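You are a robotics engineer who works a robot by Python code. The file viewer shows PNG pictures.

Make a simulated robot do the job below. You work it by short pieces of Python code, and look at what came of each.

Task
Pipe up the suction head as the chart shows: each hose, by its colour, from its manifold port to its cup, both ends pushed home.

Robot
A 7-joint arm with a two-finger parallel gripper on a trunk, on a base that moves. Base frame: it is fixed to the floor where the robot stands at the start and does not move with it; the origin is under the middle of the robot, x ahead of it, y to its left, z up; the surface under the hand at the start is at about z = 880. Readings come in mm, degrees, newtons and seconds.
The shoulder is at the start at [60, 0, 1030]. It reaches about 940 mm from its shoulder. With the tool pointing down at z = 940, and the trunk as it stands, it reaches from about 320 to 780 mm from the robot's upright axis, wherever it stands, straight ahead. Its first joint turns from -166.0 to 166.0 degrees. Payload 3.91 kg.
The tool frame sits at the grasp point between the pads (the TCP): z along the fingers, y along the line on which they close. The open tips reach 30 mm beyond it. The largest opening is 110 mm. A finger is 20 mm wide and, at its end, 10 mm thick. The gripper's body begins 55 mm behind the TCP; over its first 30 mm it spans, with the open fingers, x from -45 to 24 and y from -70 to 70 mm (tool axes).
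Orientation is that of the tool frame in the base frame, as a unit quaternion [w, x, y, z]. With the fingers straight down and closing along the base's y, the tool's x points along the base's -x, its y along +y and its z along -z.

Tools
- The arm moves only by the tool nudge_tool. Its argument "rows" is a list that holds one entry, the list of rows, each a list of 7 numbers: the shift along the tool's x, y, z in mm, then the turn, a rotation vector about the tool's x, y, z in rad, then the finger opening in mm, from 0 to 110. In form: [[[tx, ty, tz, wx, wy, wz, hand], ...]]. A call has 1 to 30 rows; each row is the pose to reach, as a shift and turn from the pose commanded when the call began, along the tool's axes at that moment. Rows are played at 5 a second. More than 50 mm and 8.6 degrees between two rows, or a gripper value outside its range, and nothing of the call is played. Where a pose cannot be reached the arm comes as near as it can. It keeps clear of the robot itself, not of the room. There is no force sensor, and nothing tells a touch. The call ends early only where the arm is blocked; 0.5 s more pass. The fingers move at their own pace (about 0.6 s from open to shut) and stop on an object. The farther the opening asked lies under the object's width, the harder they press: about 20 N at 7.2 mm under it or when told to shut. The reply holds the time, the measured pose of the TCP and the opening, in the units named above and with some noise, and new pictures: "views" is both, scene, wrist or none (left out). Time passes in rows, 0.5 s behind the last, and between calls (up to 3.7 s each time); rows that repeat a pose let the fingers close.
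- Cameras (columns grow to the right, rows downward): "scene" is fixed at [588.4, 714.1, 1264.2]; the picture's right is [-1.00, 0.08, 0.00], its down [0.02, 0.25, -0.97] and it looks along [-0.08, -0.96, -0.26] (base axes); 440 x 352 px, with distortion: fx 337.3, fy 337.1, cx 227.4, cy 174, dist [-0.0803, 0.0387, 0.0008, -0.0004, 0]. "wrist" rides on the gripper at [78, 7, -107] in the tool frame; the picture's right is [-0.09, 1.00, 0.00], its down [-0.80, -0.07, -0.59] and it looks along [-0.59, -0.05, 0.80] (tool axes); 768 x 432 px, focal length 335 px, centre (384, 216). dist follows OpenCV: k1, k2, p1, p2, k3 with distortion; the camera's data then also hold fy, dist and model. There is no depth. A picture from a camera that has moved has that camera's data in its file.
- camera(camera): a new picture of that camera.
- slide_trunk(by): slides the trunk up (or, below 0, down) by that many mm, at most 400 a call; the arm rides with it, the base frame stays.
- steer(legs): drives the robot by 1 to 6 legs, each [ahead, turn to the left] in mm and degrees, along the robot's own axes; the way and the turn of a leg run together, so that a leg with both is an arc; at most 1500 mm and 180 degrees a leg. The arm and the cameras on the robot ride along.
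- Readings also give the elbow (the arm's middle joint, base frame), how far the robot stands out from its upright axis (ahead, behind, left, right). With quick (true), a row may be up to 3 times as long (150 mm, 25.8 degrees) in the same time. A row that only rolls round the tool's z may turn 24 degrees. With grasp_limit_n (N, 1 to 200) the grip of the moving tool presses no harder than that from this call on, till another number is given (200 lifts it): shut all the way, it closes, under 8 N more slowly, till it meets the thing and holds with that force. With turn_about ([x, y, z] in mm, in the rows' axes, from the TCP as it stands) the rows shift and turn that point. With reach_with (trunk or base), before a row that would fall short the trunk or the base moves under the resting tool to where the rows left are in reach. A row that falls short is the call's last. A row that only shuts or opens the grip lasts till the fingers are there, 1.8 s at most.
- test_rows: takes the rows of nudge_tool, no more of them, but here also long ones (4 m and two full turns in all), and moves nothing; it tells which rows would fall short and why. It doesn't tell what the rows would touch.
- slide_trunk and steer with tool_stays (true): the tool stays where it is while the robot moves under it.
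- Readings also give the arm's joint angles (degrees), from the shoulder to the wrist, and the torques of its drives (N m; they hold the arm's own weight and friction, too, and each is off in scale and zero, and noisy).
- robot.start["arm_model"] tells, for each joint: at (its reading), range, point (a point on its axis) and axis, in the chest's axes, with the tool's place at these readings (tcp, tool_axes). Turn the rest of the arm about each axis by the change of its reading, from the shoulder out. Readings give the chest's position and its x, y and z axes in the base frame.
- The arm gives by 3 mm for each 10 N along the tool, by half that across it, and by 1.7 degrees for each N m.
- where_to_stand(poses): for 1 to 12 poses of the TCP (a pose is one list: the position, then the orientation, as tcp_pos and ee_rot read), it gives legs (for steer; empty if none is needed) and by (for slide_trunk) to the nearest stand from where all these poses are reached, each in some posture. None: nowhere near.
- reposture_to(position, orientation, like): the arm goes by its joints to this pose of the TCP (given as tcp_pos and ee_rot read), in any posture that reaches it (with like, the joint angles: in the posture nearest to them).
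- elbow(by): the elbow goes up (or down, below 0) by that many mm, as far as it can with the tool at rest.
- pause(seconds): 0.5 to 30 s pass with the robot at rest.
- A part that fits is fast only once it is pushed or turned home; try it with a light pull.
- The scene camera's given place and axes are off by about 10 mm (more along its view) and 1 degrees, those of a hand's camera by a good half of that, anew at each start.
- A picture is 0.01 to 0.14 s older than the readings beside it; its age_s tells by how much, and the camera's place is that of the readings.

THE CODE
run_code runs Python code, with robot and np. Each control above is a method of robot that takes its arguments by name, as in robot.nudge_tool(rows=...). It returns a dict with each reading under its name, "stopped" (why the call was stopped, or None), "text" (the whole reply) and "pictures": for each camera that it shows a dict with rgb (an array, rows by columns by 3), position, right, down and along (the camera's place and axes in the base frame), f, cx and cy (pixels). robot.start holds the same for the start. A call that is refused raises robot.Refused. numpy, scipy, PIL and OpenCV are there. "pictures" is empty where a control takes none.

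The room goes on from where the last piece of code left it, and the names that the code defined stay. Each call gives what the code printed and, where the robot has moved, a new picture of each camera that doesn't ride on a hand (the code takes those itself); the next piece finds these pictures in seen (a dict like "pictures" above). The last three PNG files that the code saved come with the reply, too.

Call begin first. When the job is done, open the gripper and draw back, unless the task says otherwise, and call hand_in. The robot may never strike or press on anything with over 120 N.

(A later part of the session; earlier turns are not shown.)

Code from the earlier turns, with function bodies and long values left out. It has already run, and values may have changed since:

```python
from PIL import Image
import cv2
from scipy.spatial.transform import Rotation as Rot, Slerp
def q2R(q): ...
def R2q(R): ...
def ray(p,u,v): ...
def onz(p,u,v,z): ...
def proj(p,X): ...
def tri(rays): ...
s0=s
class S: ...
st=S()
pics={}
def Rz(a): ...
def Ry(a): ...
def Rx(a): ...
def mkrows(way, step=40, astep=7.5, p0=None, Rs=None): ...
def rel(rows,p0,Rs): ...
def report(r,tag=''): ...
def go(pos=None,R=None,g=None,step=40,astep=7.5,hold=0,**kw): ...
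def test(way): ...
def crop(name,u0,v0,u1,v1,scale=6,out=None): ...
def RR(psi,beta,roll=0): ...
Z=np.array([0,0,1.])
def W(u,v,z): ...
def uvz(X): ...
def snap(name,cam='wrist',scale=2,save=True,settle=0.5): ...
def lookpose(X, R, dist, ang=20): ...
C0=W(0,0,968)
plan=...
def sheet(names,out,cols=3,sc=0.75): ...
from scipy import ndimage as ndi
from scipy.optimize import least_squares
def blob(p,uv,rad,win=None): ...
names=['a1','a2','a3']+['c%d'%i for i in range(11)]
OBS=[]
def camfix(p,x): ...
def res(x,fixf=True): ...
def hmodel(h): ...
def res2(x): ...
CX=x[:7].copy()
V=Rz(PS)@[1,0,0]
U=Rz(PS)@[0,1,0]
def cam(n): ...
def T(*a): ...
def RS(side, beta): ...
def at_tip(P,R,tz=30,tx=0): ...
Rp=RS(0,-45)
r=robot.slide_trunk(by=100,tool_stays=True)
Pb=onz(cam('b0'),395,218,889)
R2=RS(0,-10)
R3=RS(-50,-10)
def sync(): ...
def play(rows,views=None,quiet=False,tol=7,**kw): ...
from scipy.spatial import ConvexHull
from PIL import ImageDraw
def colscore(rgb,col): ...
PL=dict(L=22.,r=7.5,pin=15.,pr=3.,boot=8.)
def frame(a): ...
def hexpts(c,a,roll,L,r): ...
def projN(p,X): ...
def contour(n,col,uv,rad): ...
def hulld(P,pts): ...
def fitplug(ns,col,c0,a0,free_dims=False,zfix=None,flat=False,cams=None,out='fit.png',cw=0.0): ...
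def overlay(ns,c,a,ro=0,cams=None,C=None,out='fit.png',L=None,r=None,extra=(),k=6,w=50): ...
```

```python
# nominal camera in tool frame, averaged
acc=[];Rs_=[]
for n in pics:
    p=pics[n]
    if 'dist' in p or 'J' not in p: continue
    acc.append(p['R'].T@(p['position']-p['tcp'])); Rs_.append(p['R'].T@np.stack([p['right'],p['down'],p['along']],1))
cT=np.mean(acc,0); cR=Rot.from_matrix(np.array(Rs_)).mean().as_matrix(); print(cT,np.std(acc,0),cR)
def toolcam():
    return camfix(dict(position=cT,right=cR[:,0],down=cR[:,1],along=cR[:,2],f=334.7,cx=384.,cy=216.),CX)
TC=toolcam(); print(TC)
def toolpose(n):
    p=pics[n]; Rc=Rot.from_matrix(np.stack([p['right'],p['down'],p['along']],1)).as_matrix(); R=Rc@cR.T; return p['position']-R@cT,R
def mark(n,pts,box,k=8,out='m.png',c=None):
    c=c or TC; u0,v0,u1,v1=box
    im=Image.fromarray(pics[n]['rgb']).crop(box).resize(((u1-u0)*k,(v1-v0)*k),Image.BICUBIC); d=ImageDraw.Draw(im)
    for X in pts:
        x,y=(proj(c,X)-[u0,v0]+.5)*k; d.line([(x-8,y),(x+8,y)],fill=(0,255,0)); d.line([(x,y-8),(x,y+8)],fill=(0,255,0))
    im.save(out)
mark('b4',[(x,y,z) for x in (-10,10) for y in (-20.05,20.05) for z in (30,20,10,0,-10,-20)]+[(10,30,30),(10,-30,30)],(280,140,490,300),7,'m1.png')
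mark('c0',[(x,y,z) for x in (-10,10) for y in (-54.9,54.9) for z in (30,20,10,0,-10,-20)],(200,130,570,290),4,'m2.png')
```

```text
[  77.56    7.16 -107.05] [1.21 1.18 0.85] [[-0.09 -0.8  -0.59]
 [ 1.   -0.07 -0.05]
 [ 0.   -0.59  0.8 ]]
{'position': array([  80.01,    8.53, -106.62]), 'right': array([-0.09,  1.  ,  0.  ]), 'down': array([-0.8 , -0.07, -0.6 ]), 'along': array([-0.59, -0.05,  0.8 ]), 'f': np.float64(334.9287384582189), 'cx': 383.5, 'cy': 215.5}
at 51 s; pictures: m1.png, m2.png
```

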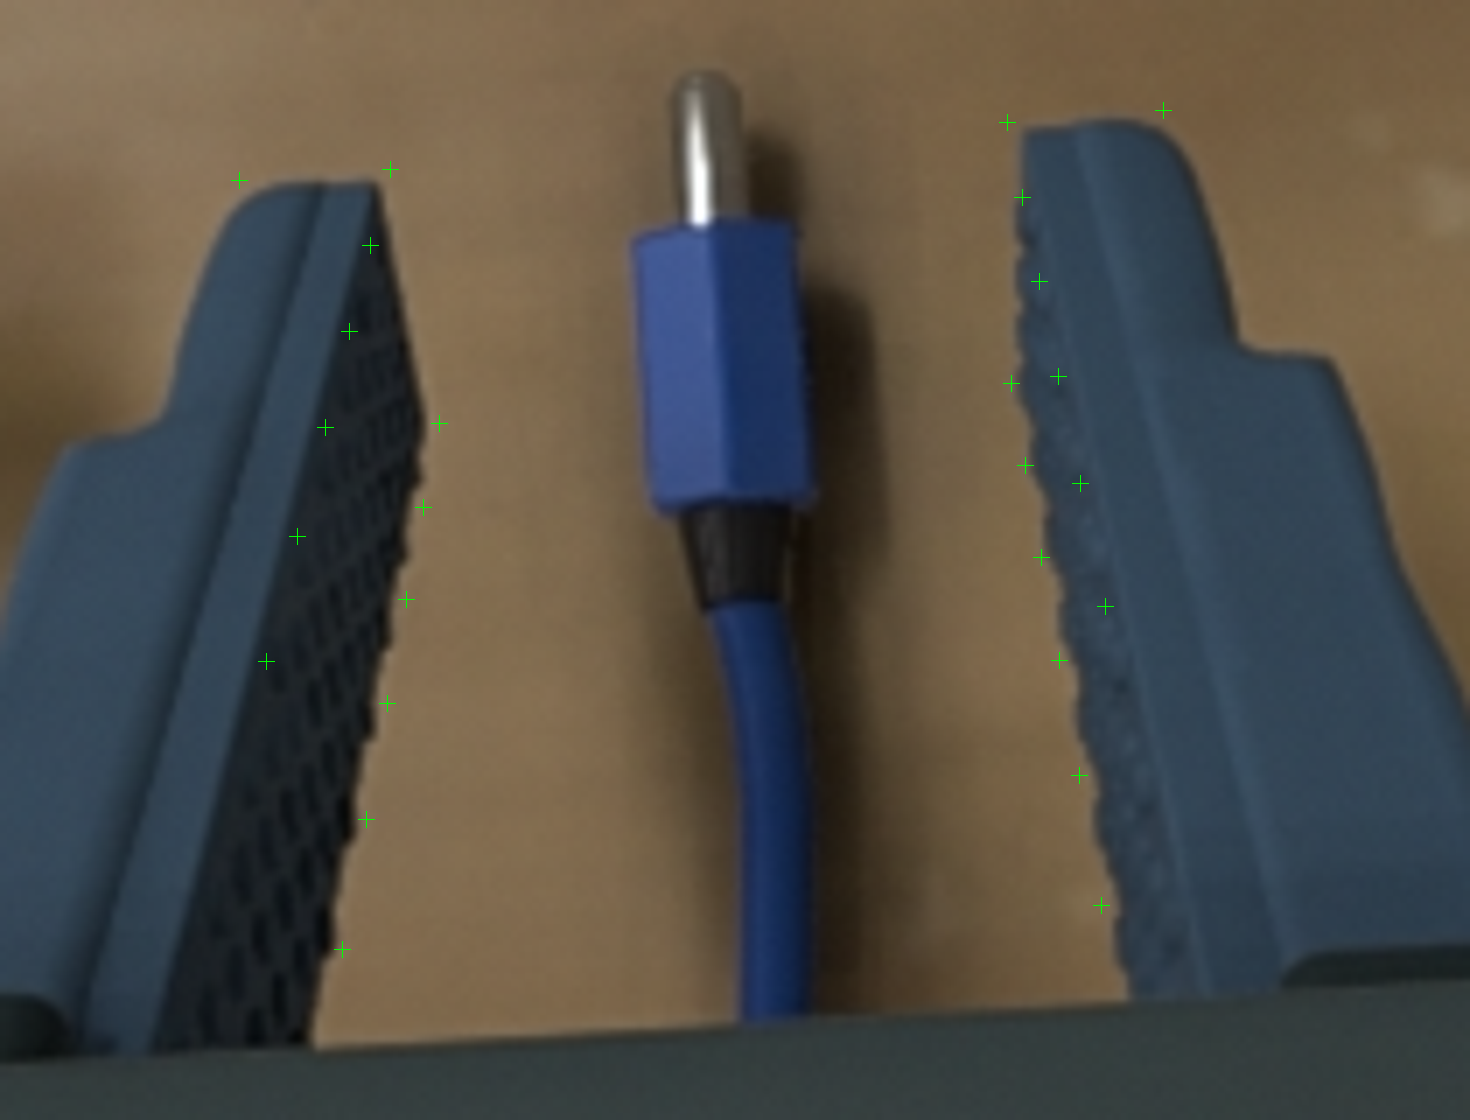

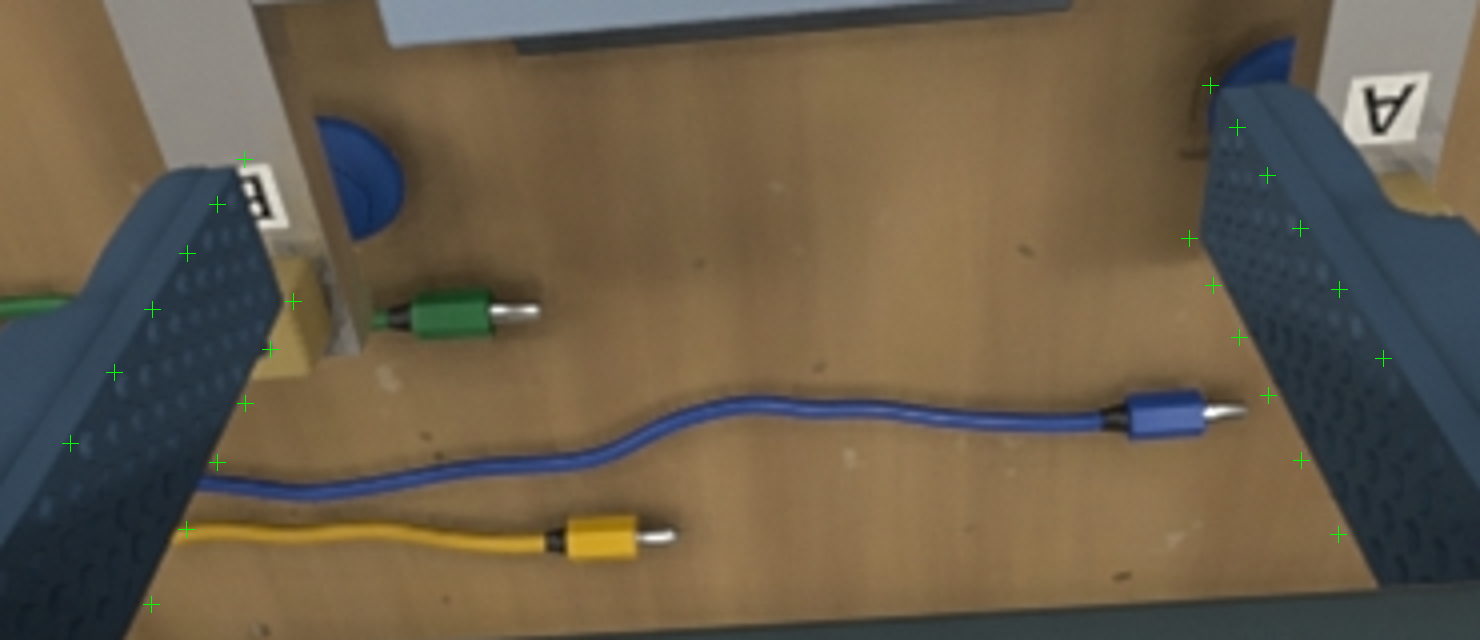

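```python
for n in pics:
    p=pics[n]
    if 'dist' in p or 'J' not in p: continue
    t,R=toolpose(n); print(n,p['tcp']-t,np.degrees(Rot.from_matrix(p['R']@R.T).as_rotvec()))
def altpic(n,w):
    p=dict(pics[n]); t,R=toolpose(n); t2=t*(1-w)+p['tcp']*w; R2_=Rot.from_rotvec(Rot.from_matrix(p['R']@R.T).as_rotvec()*w).as_matrix()@R
    p['position']=t2+R2_@cT; p['right'],p['down'],p['along']=(R2_@cR).T; return p
cn=['c%d'%i for i in range(11)]
for w in (0,0.5,1):
    AP={n:altpic(n,w) for n in cn}
    def r3(x):
        HH=hmodel(np.r_[x[6:10],-6]); cs={n:camfix(AP[n],np.r_[x[:6],0]) for n in cn}
        return np.concatenate([proj(cs[n],HH[k])-c for n,k,c in OBS if n in cn])
    s_=least_squares(r3,np.r_[CX[:6],571.4,5.4,968.2,-19]); print(w,s_.x[:3],np.degrees(s_.x[3:6]),s_.x[6:],np.sqrt(np.mean(s_.fun**2)))
```

```text
c0 [-0.98 -0.37 -0.64] [ 0.1  -0.11  0.03]
c1 [-0.17 -0.99  0.02] [ 0.1  -0.04 -0.09]
c2 [-1.4  -2.3   1.11] [ 0.05 -0.18 -0.03]
c3 [ 1.08 -0.78  0.34] [-0.02 -0.11  0.05]
c4 [-1.99 -0.71 -0.97] [-0.04 -0.02 -0.04]
c5 [-1.2  -1.46 -2.44] [-0.05 -0.14 -0.  ]
c6 [-0.4  -0.06 -0.26] [0.05 0.08 0.02]
c7 [-0.56 -0.09  0.06] [ 0.21 -0.08 -0.  ]
c8 [ 0.35 -1.35 -0.68] [ 0.13 -0.01  0.02]
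c9 [-1.72 -0.81  0.34] [0.04 0.08 0.02]
c10 [-0.69 -1.72  0.21] [-0.08 -0.   -0.03]
b0 [ 1.85 -0.95  0.04] [-0.    0.02 -0.02]
b1 [ 1.49 -1.75  0.54] [-0.03 -0.07  0.01]
b2 [ 0.52 -1.62  0.05] [0.01 0.09 0.02]
b3 [-0.64 -0.65 -0.4 ] [-0.06 -0.06  0.06]
b4 [-1.22 -1.05  0.62] [ 0.04 -0.04 -0.03]
0 [ 1.28 -2.51 -1.71] [-0.24 -0.18 -0.2 ] [571.41   5.27 968.61 -19.02] 0.8600619604612907
0.5 [ 1.72 -2.42 -1.44] [-0.24 -0.35  0.03] [571.22   4.86 968.5  -19.31] 0.5500285952382408
1 [ 2.04 -2.27 -1.21] [-0.22 -0.48  0.22] [571.03   4.44 968.4  -19.55] 0.7725893978223576
at 51 s; pictures: none, as the robot has not moved
```

```python
CMD={'c%d'%i:(lookpose(C0,RR(ps,b),d),RR(ps,b)) for i,(ps,b,d) in enumerate(plan)}
def altpic2(n,w,wr):
    p=dict(pics[n]); t,R=toolpose(n); t1=(t+p['tcp'])/2; R1=Rot.from_matrix([R,p['R']]).mean().as_matrix()
    tc,Rc=CMD[n]; t2=t1*(1-w)+tc*w; R2_=Rot.from_rotvec(Rot.from_matrix(Rc@R1.T).as_rotvec()*wr).as_matrix()@R1
    p['position']=t2+R2_@cT; p['right'],p['down'],p['along']=(R2_@cR).T; return p
for w,wr in ((0,0),(0.25,0),(0.5,0),(1,0),(0,0.5),(0.25,0.25),(0.5,0.5),(1,1)):
    AP={n:altpic2(n,w,wr) for n in cn}
    s_=least_squares(r3,np.r_[CX[:6],571.4,5.4,968.2,-19]); print(w,wr,s_.x[:3],np.degrees(s_.x[3:6]),s_.x[6:],np.sqrt(np.mean(s_.fun**2)))
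```

```text
0 0 [ 1.72 -2.42 -1.44] [-0.24 -0.35  0.03] [571.22   4.86 968.5  -19.31] 0.5500285952579661
0.25 0 [ 1.05 -2.17 -1.06] [-0.16 -0.04 -0.38] [571.15   4.76 968.08 -18.84] 0.5527358336503017
0.5 0 [ 0.38 -1.9  -0.7 ] [-0.09  0.27 -0.81] [571.08   4.66 967.66 -18.36] 0.8101628766735691
1 0 [-1.   -1.33 -0.03] [ 0.06  0.91 -1.69] [570.94   4.47 966.82 -17.34] 1.5467330249934976
0 0.5 [ 2.03 -2.23 -1.86] [-0.23 -0.57  0.48] [571.22   4.8  968.93 -19.86] 0.5782157624647789
0.25 0.25 [ 1.22 -2.06 -1.27] [-0.16 -0.16 -0.15] [571.15   4.73 968.29 -19.12] 0.5574660467424798
0.5 0.5 [ 0.72 -1.69 -1.12] [-0.07  0.03 -0.34] [571.08   4.61 968.08 -18.92] 0.8376381366461575
1 1 [-0.27 -0.89 -0.89] [ 0.09  0.42 -0.73] [570.94   4.35 967.67 -18.51] 1.6203600119053252
at 51 s; pictures: none, as the robot has not moved
```

```python
def pose(n):
    p=pics[n]; t,R=toolpose(n)
    if 'J' not in p: return t,R
    return (t+p['tcp'])/2,Rot.from_matrix([R,p['R']]).mean().as_matrix()
def camat(t,R,tc=None):
    tc=tc or TC; q=dict(tc); q['position']=t+R@tc['position']
    for a in ('right','down','along'): q[a]=R@tc[a]
    return q
def res4(x):
    out=[]; HH=hmodel(x[6:11]); cs={}
    tc=camfix(dict(position=cT,right=cR[:,0],down=cR[:,1],along=cR[:,2],f=334.7,cx=384.,cy=216.),np.r_[x[:6],0])
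    for i,n in enumerate(names):
        t,R=pose(n); e=x[11+6*i:][:6]; cs[n]=camat(t+e[:3],Rot.from_rotvec(np.radians(e[3:])).as_matrix()@R,tc); s=1 if n[0]=='c' else 0.6
        out+=list(s*e[:3]/0.55*0.1)+list(s*e[3:]/0.05*0.1)
    for n,k,c in OBS: out+=list(proj(cs[n],HH[k])-c)
    # finger symmetry
    out.append(0.3*((proj(tc,(10,-20.9,30))[0]+proj(tc,(10,20.9,30))[0])/2-(280+(375+1024)/14-.5)))
    return np.array(out)
s4=least_squares(res4,np.r_[CX[:6],571.2,4.8,968.4,-19.2,-6,np.zeros(6*len(names))],loss='soft_l1',f_scale=0.3); x=s4.x
print(x[:3],np.degrees(x[3:6]),x[6:11],s4.fun[-1]); 
CX=np.r_[x[:6],0]; TC=toolcam(); H=hmodel(x[6:11]); O=np.array([x[6],x[7],0]); PS=x[9]; V=Rz(PS)@[1,0,0]; U=Rz(PS)@[0,1,0]; print(TC)
def cam(n): return pics[n] if 'dist' in pics[n] else camat(*pose(n))
c,a,ro=fitplug(['b0','b1','b2','b3','b4'],'blue',Pb,U,free_dims=True,flat=True)
T(('b1',515.5,198),('b2',512,146),('b4',520,193),('b0',485,219))
T(('b1',333.5,141),('b2',326,85.5),('b3',374,62.5),('b4',327,134),('b0',356,177.5))
```

```text
[ 1.19 -2.17 -1.21] [-0.17 -0.14 -0.13] [571.22   4.88 968.41 -19.09  -6.  ] 0.04797697257949949
{'position': array([  79.91,    8.57, -106.73]), 'right': array([-0.09,  1.  ,  0.  ]), 'down': array([-0.8 , -0.07, -0.6 ]), 'along': array([-0.59, -0.06,  0.8 ]), 'f': np.float64(334.7), 'cx': 383.5, 'cy': 215.5}
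c [104.81 187.39 890.47] a(uvz) [1.0, -0.015, -0.0] az -0.8 el -0.0 roll 59 L 20.68 r 7.29 mad 0.30
[100.86 265.48 879.29] [0.48 0.22 0.59 0.94]
[145.41 154.69 881.07] [0.52 0.51 0.52 0.11 0.42]
at 51 s; pictures: fit.png
```

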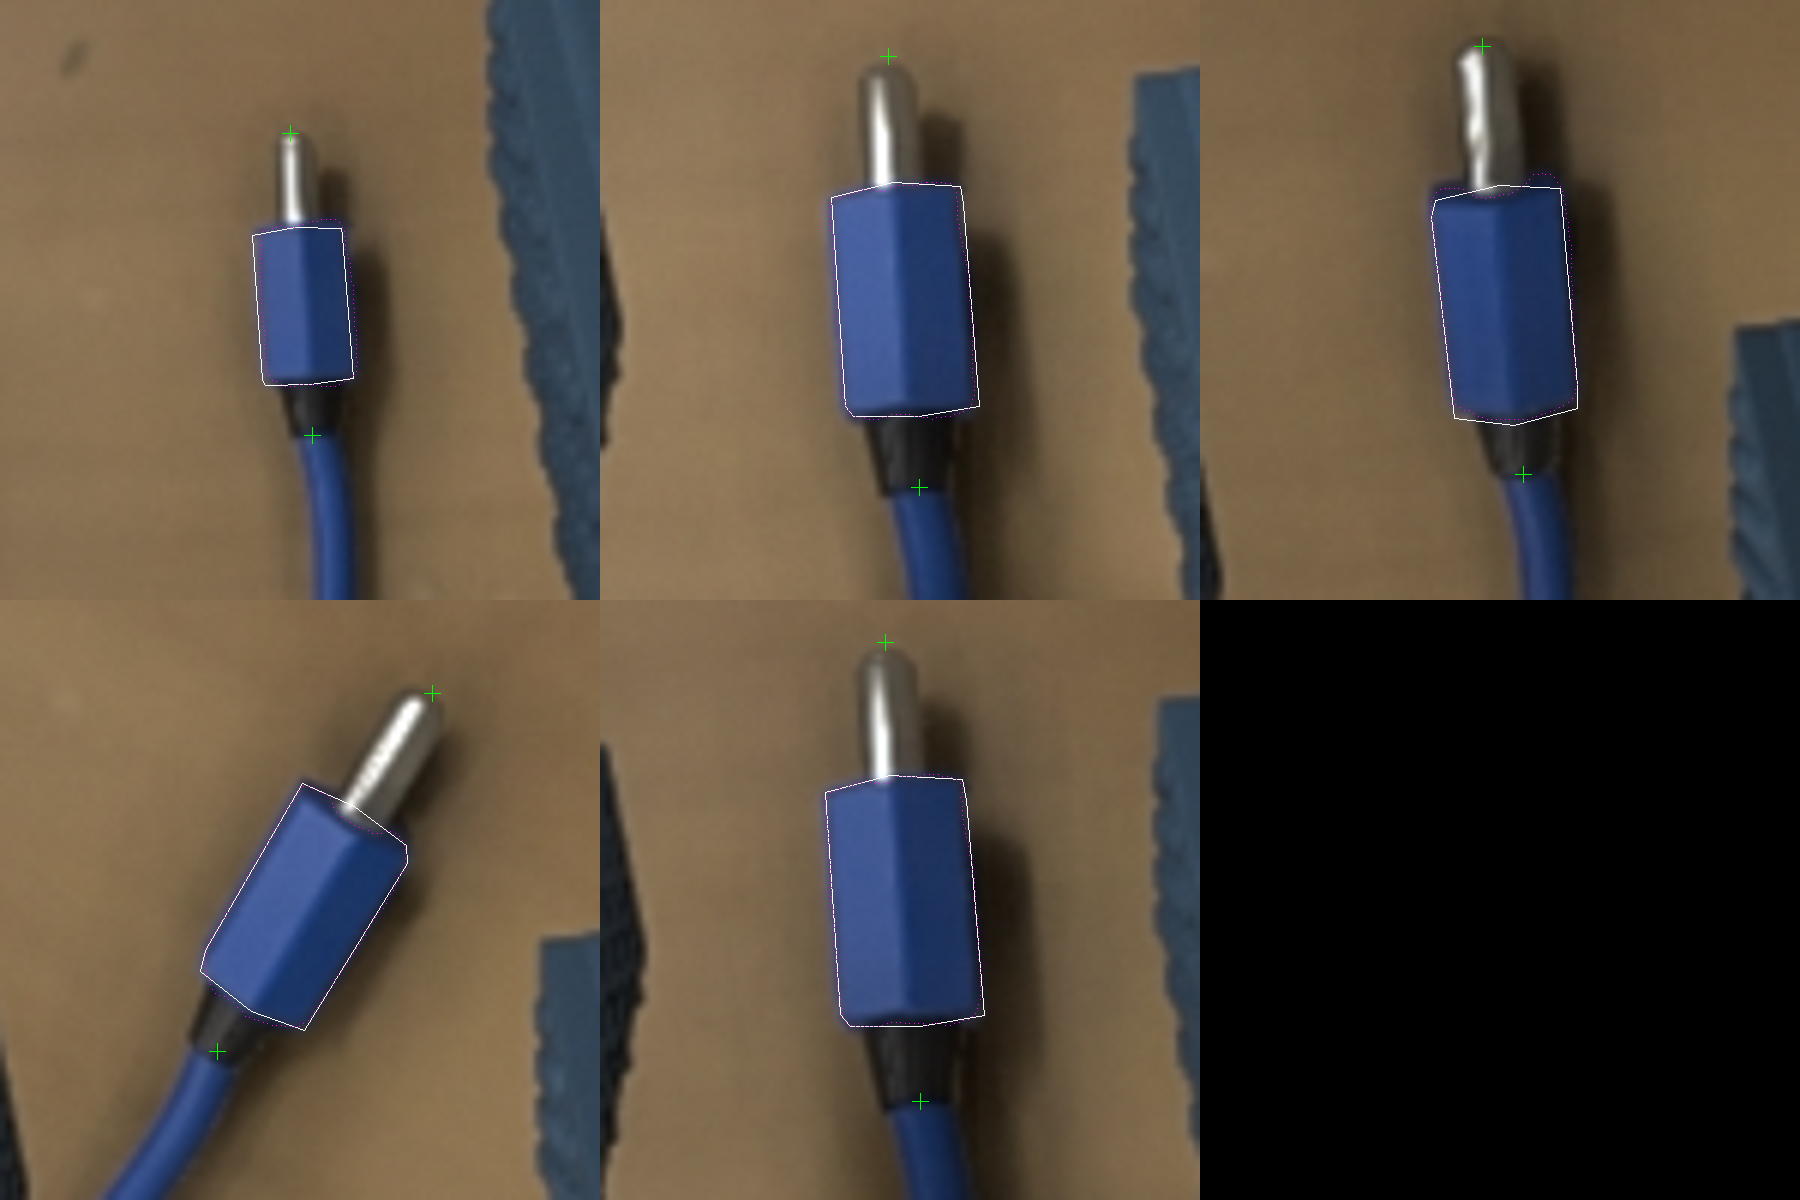

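```python
def fitplug(ns,col,c0,a0,free_dims=False,zfix=None,flat=False,cams=None,out='fit.png',cw=0.0,show=True,yfix=False,afix=None):
    cams=cams or {n:cam(n) for n in ns}; C0_={}
    c0=np.array(c0,float); cinit=c0.copy()
    for n in ns:
        z=(c0-cams[n]['position'])@cams[n]['along']; C0_[n]=contour(n,col,proj(cams[n],c0),22*cams[n]['f']/z)
    a0,e1,e2=frame(a0)
    def un(x): 
        a=a0+x[3]*e1+x[4]*e2; return x[:3],a/np.linalg.norm(a),x[5],(x[6] if free_dims else PL['L']),(x[7] if free_dims else PL['r'])
    C=dict(C0_)
    def rs(x):
        c,a,ro,L,r=un(x); P=hexpts(c,a,ro,L,r); o=[hulld(projN(cams[n],P),C[n]) for n in ns]
        o.append([(c[2]-zfix)*50 if zfix else 0,a[2]*2000 if flat else 0]); o.append(cw*(c-cinit))
        return np.concatenate(o)
    xs=np.r_[c0,0,0,0,PL['L'],PL['r']]
    for it in range(2):
        best=min((least_squares(rs,np.r_[xs[:5],ro,xs[6:]],loss='soft_l1',f_scale=0.3) for ro in (0,0.35,0.7)),key=lambda s:s.cost); xs=best.x
        c,a,ro,L,r=un(xs)
        if it: break
        for n in ns:
            p=cams[n]; pc=proj(p,c); d=proj(p,c+a)-pc; d/=np.linalg.norm(d); s=p['f']/((c-p['position'])@p['along'])
            al=(C0_[n]-pc)@d; la=np.abs((C0_[n]-pc)@[d[1],-d[0]])/s
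            bad=np.zeros(len(al),bool)
            if (p['position']-c)@a>L/2: bad|=(al>0)&(la<4.3)
            if (p['position']-c)@a<-L/2: bad|=(al<0)&(la<5.6)
            C[n]=C0_[n][~bad]
    print('c',uvz(c),'a(uvz)',np.round([a@U,a@V,a[2]],3).tolist(),'az %.1f el %.1f'%(np.degrees(np.arctan2(a@V,a@U)),np.degrees(np.arcsin(a[2]))),'roll %.0f L %.2f r %.2f mad %.2f'%(np.degrees(ro)%60,L,r,np.median(abs(best.fun))))
    if show: overlay(ns,c,a,ro,cams,C,out,L,r)
    return c,a,ro
c,a,ro=fitplug(['b0','b1','b2','b3','b4'],'blue',Pb,U,free_dims=True,flat=True,show=False)
PL.update(L=21.,r=7.4,pin=14.)
def fine(pos,R,n=2,name='f',tol=0.5,**kw):
    for i in range(n+1):
        snap(name,save=False); t,Rm=pose(name); e=np.array(pos)-t; er=Rot.from_matrix(R@Rm.T).as_rotvec()
        if i==n or (np.linalg.norm(e)<tol and np.degrees(np.linalg.norm(er))<0.3): break
        go(st.pos+e,Rot.from_rotvec(er).as_matrix()@st.R,quiet=True,**kw)
    print('fine: left',e,np.degrees(er),'cmd-true',st.pos-t)
Rg=RS(-0.8,-45); G=np.r_[c[:2]+a[:2]*1.0,888.8]
go(at_tip(G+[0,0,8],Rg),Rg,g=28,step=15,hold=1); fine(at_tip(G+[0,0,8],Rg),Rg,n=2)
go(st.pos-[0,0,7],step=4,hold=1); fine(at_tip(G,Rg),Rg,n=1,name='b5')
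c5,a5,ro=fitplug(['b5'],'blue',c,a,zfix=888,flat=True)
t,R=pose('b5'); print('in tool',R.T@(c5-t),R.T@a5)
```

```text
c [104.96 187.38 890.17] a(uvz) [1.0, -0.016, 0.0] az -0.9 el 0.0 roll 59 L 20.68 r 7.30 mad 0.28
 t 51.8 tcp [778.2, 23.5, 916.7] err [ 1.92 -0.1  -1.31] aerr [ 0.1   0.29 -0.08] g 28.1 stop None J [-1.3, 72.2, -25.8, 53.7, 76.6, 71.8, 65.0]
fine: left [-0.    1.11 -1.41] [0.05 0.14 0.21] cmd-true [-0.77  0.33 -0.31]
 t 54.6 tcp [776.8, 23.6, 912.0] err [ 1.28  0.79 -0.11] aerr [ 0.1  -0.09 -0.11] g 28.1 stop None J [-1.2, 72.0, -25.5, 54.8, 76.9, 71.1, 63.6]
fine: left [ 0.92 -0.06 -0.03] [-0.01 -0.36  0.23] cmd-true [-0.56 -0.95 -0.25]
c [106.2  187.69 888.  ] a(uvz) [1.0, -0.006, -0.0] az -0.4 el -0.0 roll 57 L 21.00 r 7.40 mad 0.24
in tool [-0.2   1.26 30.92] [0.71 0.   0.71]
at 56 s; pictures: scene, fit.png
```

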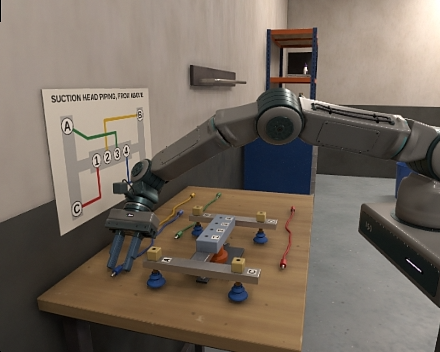

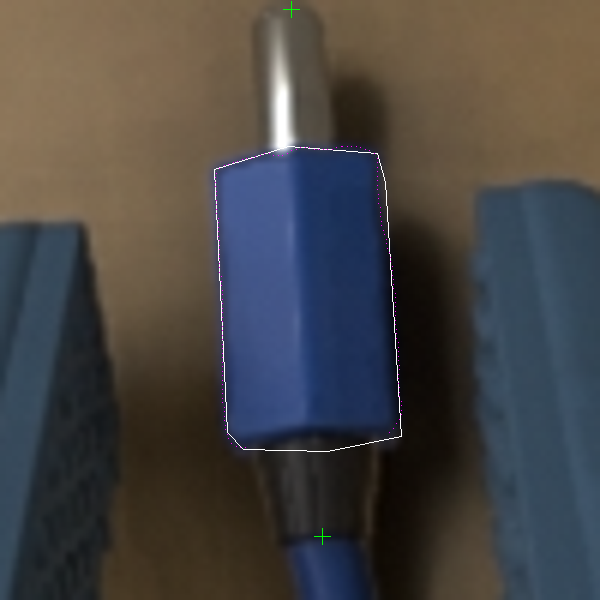

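```python
go(st.pos+st.R@[0.7,1.2,0.7],hold=1); snap('b6',save=False)
go(g=14,hold=1); go(g=0,hold=3); snap('b7',save=False)
go(st.pos+[0,0,40],step=15,hold=1); snap('b8')
def sheetcrop(ns,box,k,out):
    w,h=(box[2]-box[0])*k,(box[3]-box[1])*k; S_=Image.new('RGB',(w*len(ns),h))
    for i,n in enumerate(ns): S_.paste(Image.fromarray(pics[n]['rgb']).crop(box).resize((w,h),Image.BICUBIC),(w*i,0))
    S_.save(out)
sheetcrop(['b6','b7','b8'],(335,115,435,255),6,'k1.png')
```

```text
t 56.5 tcp [776.7, 21.7, 910.3] err [ 0.44 -1.57  0.5 ] aerr [-0.06  0.31 -0.37] g 28.1 stop None J [-1.8, 72.8, -27.1, 54.1, 78.1, 72.1, 64.1]
 t 57.6 tcp [776.8, 22.1, 910.1] err [ 0.54 -1.17  0.3 ] aerr [0.08 0.25 0.15] g 14.7 stop None J [-1.7, 73.1, -27.1, 53.5, 77.9, 72.5, 64.2]
 t 58.8 tcp [776.9, 22.3, 909.4] err [ 0.64 -0.97 -0.4 ] aerr [0.08 0.25 0.15] g 13.6 stop None J [-1.7, 73.1, -27.1, 53.4, 77.9, 72.5, 64.2]
 t 60.1 tcp [777.5, 21.5, 950.9] err [ 1.24 -1.77  1.1 ] aerr [0.08 0.25 0.15] g 13.6 stop None J [-1.9, 69.2, -27.4, 54.5, 76.1, 74.2, 66.5]
at 61 s; pictures: scene, b8.png, k1.png
```

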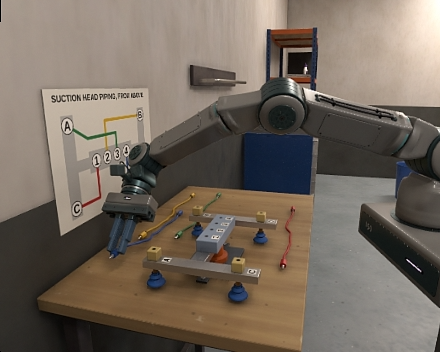

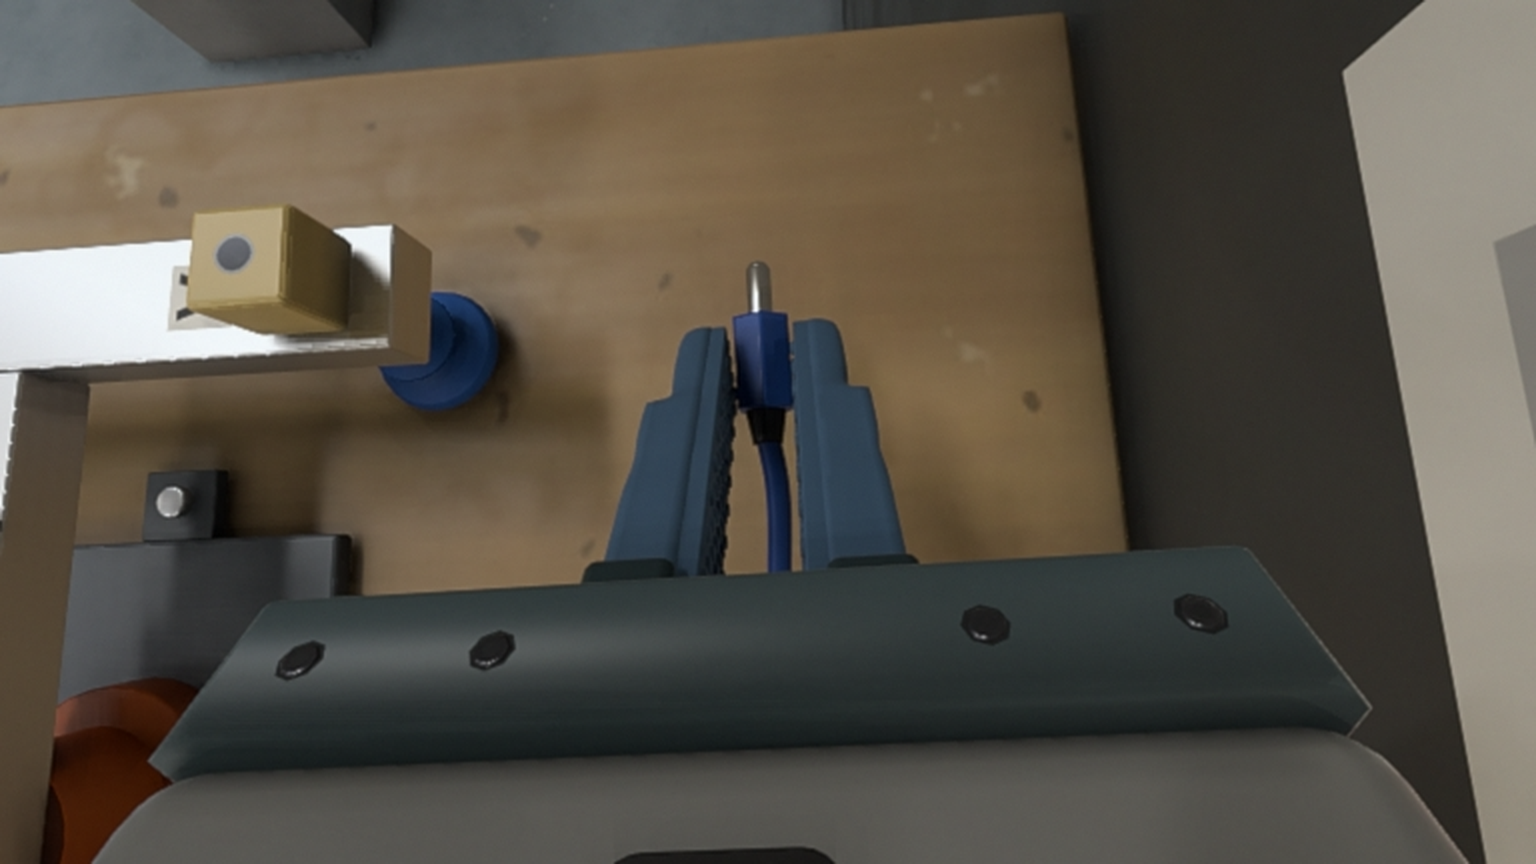

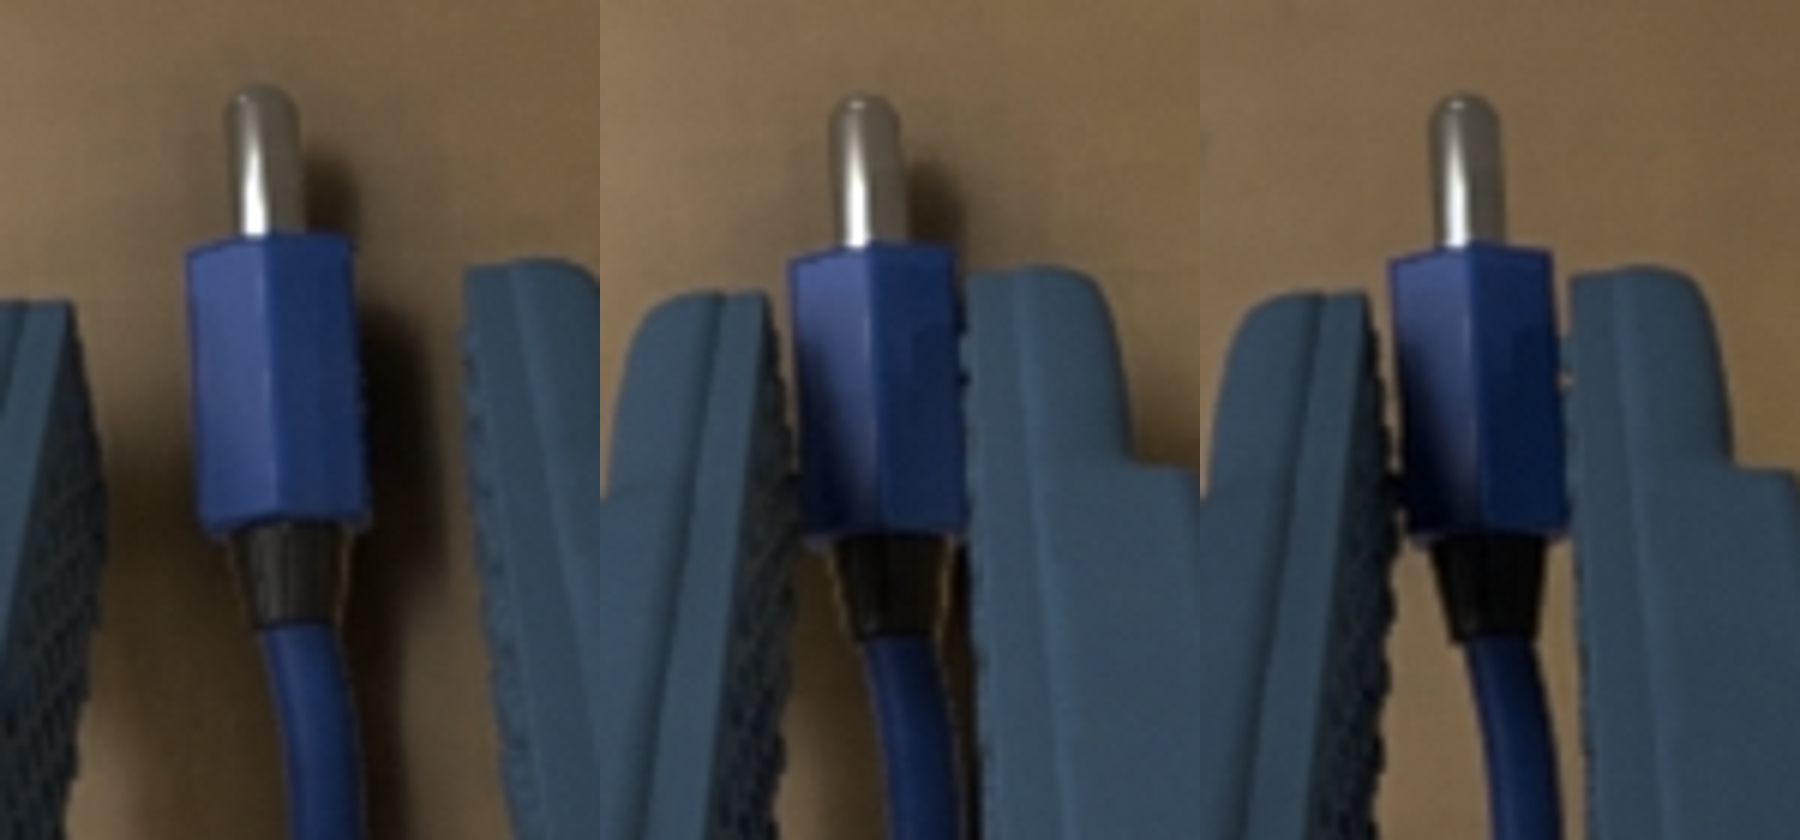

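```python
print('wall',uvz(onz(cam('b0'),420,80,0)),uvz(onz(cam('b1'),416,5,0)))
def onv(p,u,v,vv):
    o,d=ray(p,u,v); return o+d*(vv-(o-O)@V)/(d@V)
for uv in [(572,197),(707,217),(572,255),(605,243),(127,267),(444,265),(183,707),(458,550)]:
    print(uv,[uvz(onv(s0,uv[0]/3,uv[1]/3,vv)) for vv in (291,340,380)])
R1=RS(0,-20);R2=RS(0,15)
way=[(at_tip(W(60,180,1020),Rp),Rp,0),(at_tip(W(20,170,1120),R1),R1,0),(at_tip(W(-20,160,1200),R2),R2,0)]
test(way)
play(mkrows(way,step=25,astep=5)); snap('b9'); snap('s',cam='scene',scale=3)
```

```text
wall [738.82 293.83   0.  ] [972.32 292.83   0.  ]
(572, 197) [array([-674.07,  291.  , 1344.32]), array([-804.61,  340.  , 1352.07]), array([-911.17,  380.  , 1358.4 ])]
(707, 217) [array([-1477.45,   291.  ,  1346.41]), array([-1685.68,   340.  ,  1354.36]), array([-1855.66,   380.  ,  1360.85])]
(572, 255) [array([-669.02,  291.  , 1266.92]), array([-799.07,  340.  , 1267.18]), array([-905.23,  380.  , 1267.39])]
(605, 243) [array([-810.08,  291.  , 1284.63]), array([-953.77,  340.  , 1286.6 ]), array([-1071.07,   380.  ,  1288.21])]
(127, 267) [array([ 135.76,  291.  , 1261.23]), array([  83.53,  340.  , 1260.94]), array([  40.9 ,  380.  , 1260.71])]
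(444, 265) [array([-295.09,  291.  , 1257.02]), array([-388.98,  340.  , 1256.33]), array([-465.62,  380.  , 1255.76])]
(183, 707) [array([137.67, 291.  , 957.21]), array([ 85.63, 340.  , 927.52]), array([ 43.15, 380.  , 903.28])]
(458, 550) [array([-291.65,  291.  ,  951.67]), array([-385.2 ,  340.  ,  921.45]), array([-461.58,  380.  ,  896.78])]
would fall short: row 3 (row 3: the arm is stretched; short by 8.0 mm and 3.0 degrees; no clear posture reaches the last pose from here; it does with the base 100.0 mm ahead and 0.0 to the left; it does with the tool turned by [13.0, -26.0, 5.0] degrees about the base axes; with reach_with the robot looks for a place from which the rows are in reach)
PROBLEM time_s: 64.8
tcp_pos: [720.9, -59.3, 1218.4]
ee_rot: [0.049, 0.813, 0.576, -0.073]
gripper_width: 13.7
joint angles: [-3.6, 63.1, -56.9, 13.1, 41.7, 111.2, 97.6]
joint torques: [-0.25, -26.54, -1.45, -2.87, -0.22, 0.04, -0.07]
elbow: [407.7, -8.8, 1284.3]
out of reach, approached as far as the arm can: row 18 (row 18: the arm is stretched; short by 11.0 mm and 5.0 degrees)
joints allow a turn about the tool's z of: [70.0, -270.0]
trunk travel left (down, up): [-575.0, 35.0]
robot x, y, heading: [2.1, -4.7, -0.1]
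stands out: [788.0, 250.0, 258.0, 258.0]
chest position: [0.8, 0.7, 1129.7]
chest axes: [[1.0, 0.0, -0.0001], [0.0, 1.0, 0.0], [0.0001, 0.0, 1.0]]
 t 64.8 tcp [720.9, -59.3, 1218.4] err [  2.48  -0.29 -10.58] aerr [ 4.73 -1.38 -0.31] g 13.7 stop None J [-3.6, 63.1, -56.9, 13.1, 41.7, 111.2, 97.6]
Traceback (most recent call last):
  File "code19", line 10, in <module>
    play(mkrows(way,step=25,astep=5)); snap('b9'); snap('s',cam='scene',scale=3)
    ~~~~^^^^^^^^^^^^^^^^^^^^^^^^^^^^^
  File "code11", line 16, in play
    print('PROBLEM',r['text']); report(r); sync(); raise RuntimeError('stopped')
                                                   ^^^^^^^^^^^^^^^^^^^^^^^^^^^^^
RuntimeError: stopped
at 66 s; pictures: scene
```

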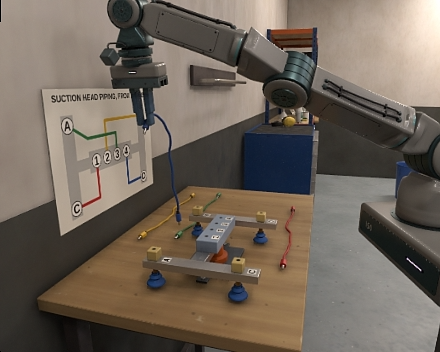

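```python
def ok(way):
    rows=[(np.array(p,float),R,g) for p,R,g in mkrows(way,step=150,astep=30)][:30]
    t=robot.test_rows(rows=[rel(rows,st.pos,st.R)])['text']
    if 'every row is in reach' not in t: print(t); return False
    return True
def run(way,step=30,astep=6,hold=1,**kw):
    if not ok(way): raise RuntimeError('not in reach')
    rows=mkrows(way,step,astep); return play(rows+[rows[-1]]*hold,**kw)
snap('b9'); snap('s',cam='scene',save=False); crop('s',60,60,320,320,4,'s.png')
print(uvz(st.pos))
```

```text
[ -11.61  162.4  1218.2 ]
at 72 s; pictures: scene, b9.png, s.png
```

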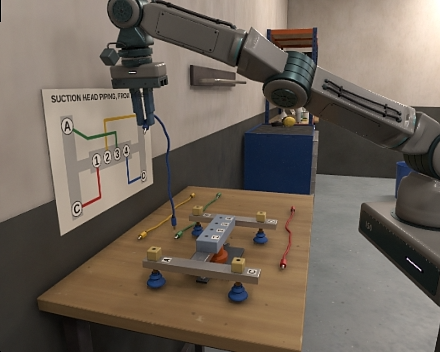

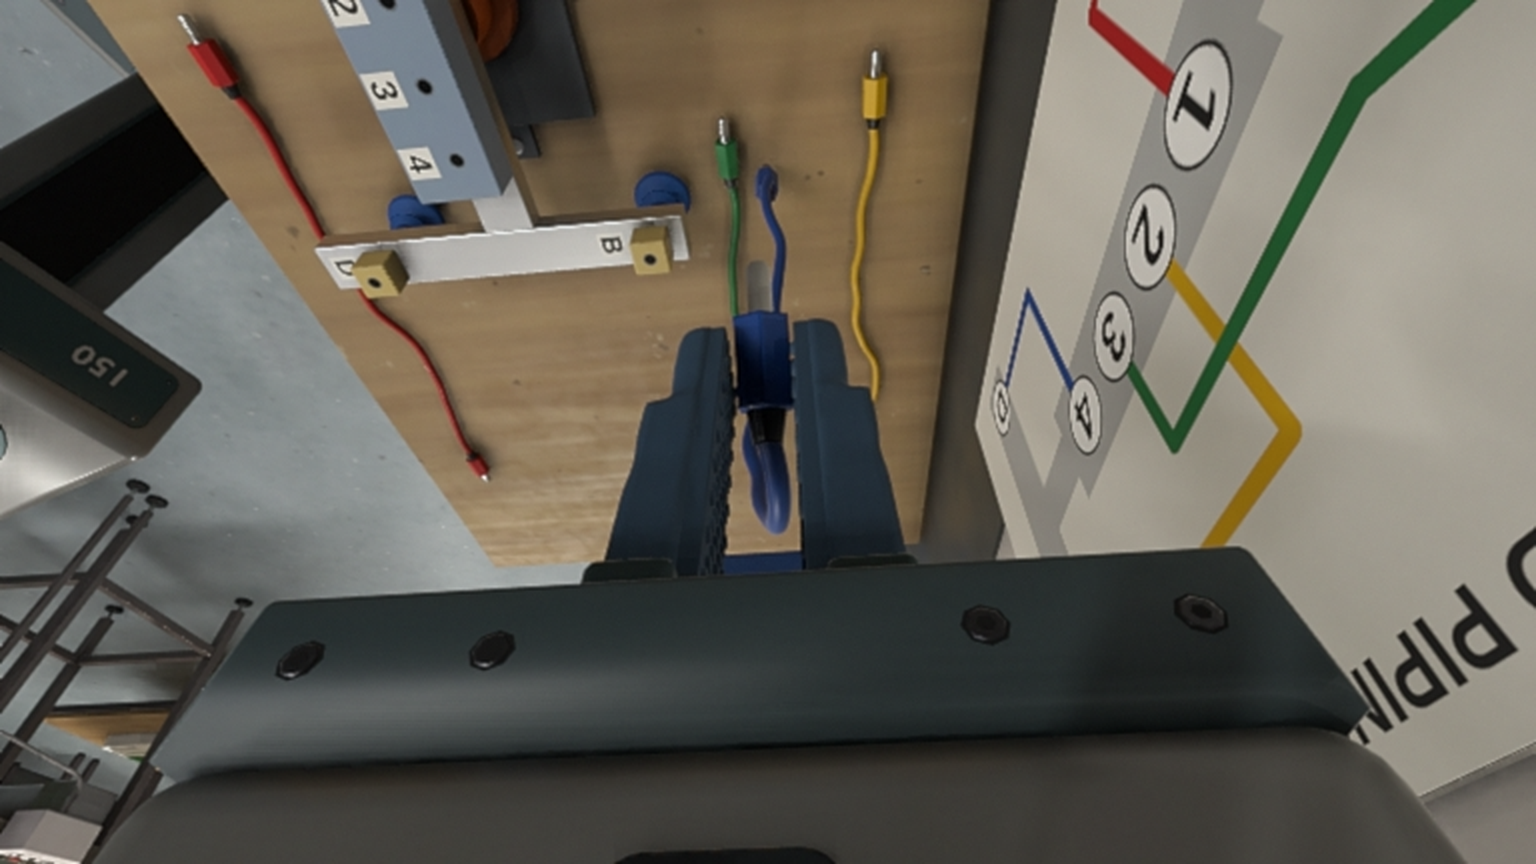

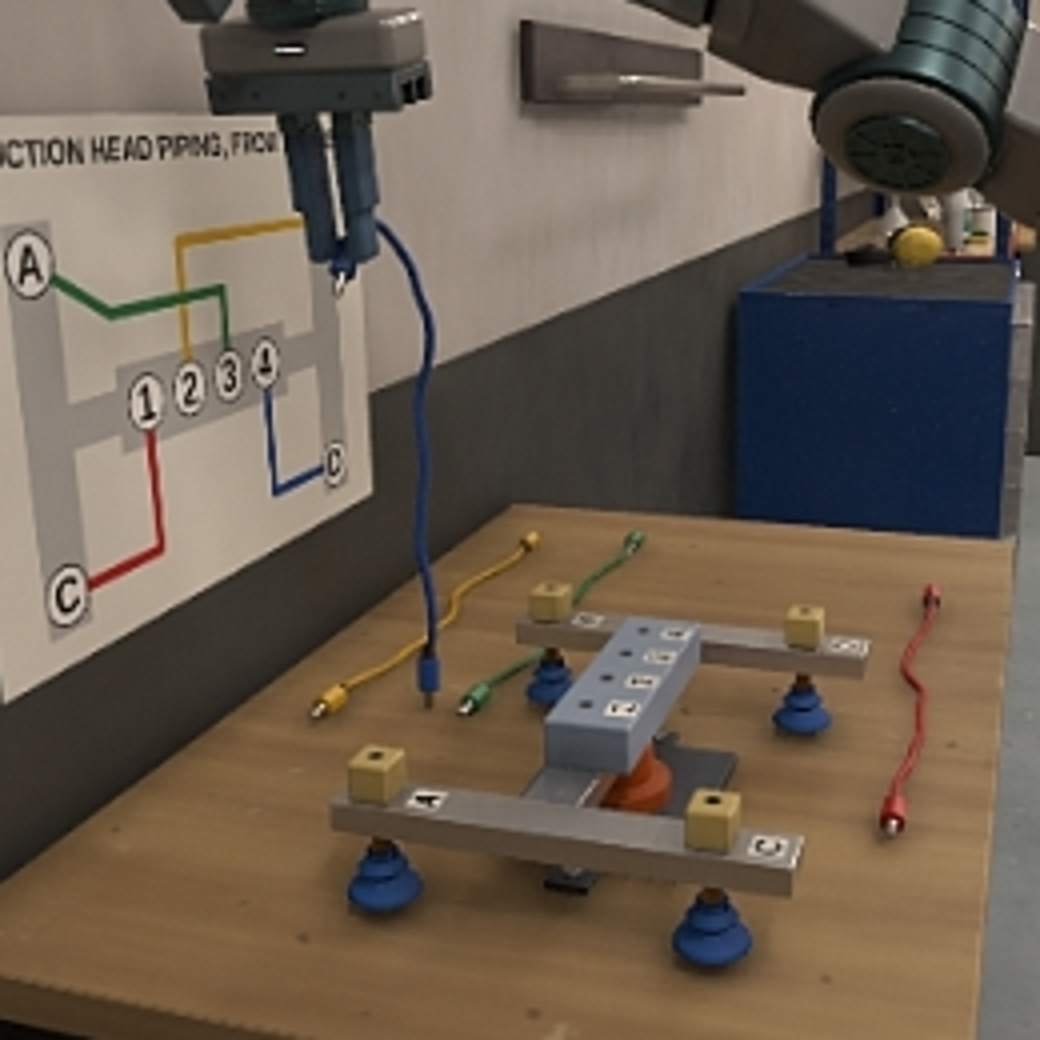

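```python
R1=RS(0,10);R2=RS(0,25)
way=[(at_tip(W(-150,160,1195),R1),R1,0),(at_tip(W(-240,100,1205),R1),R1,0),(at_tip(W(-270,0,1205),R2),R2,0)]
run(way,step=20,astep=4); robot.pause(seconds=3); snap('b10'); snap('s',cam='scene',save=False); crop('s',100,40,360,300,4,'s.png')
```

```text
t 81.1 tcp [488.3, -238.9, 1234.4] err [ 1.23 -0.61  2.21] aerr [-0.06 -0.35  0.16] g 13.7 stop None J [-33.4, 34.4, -78.4, 92.2, 11.1, 70.1, 66.3]
at 87 s; pictures: scene, b10.png, s.png
```

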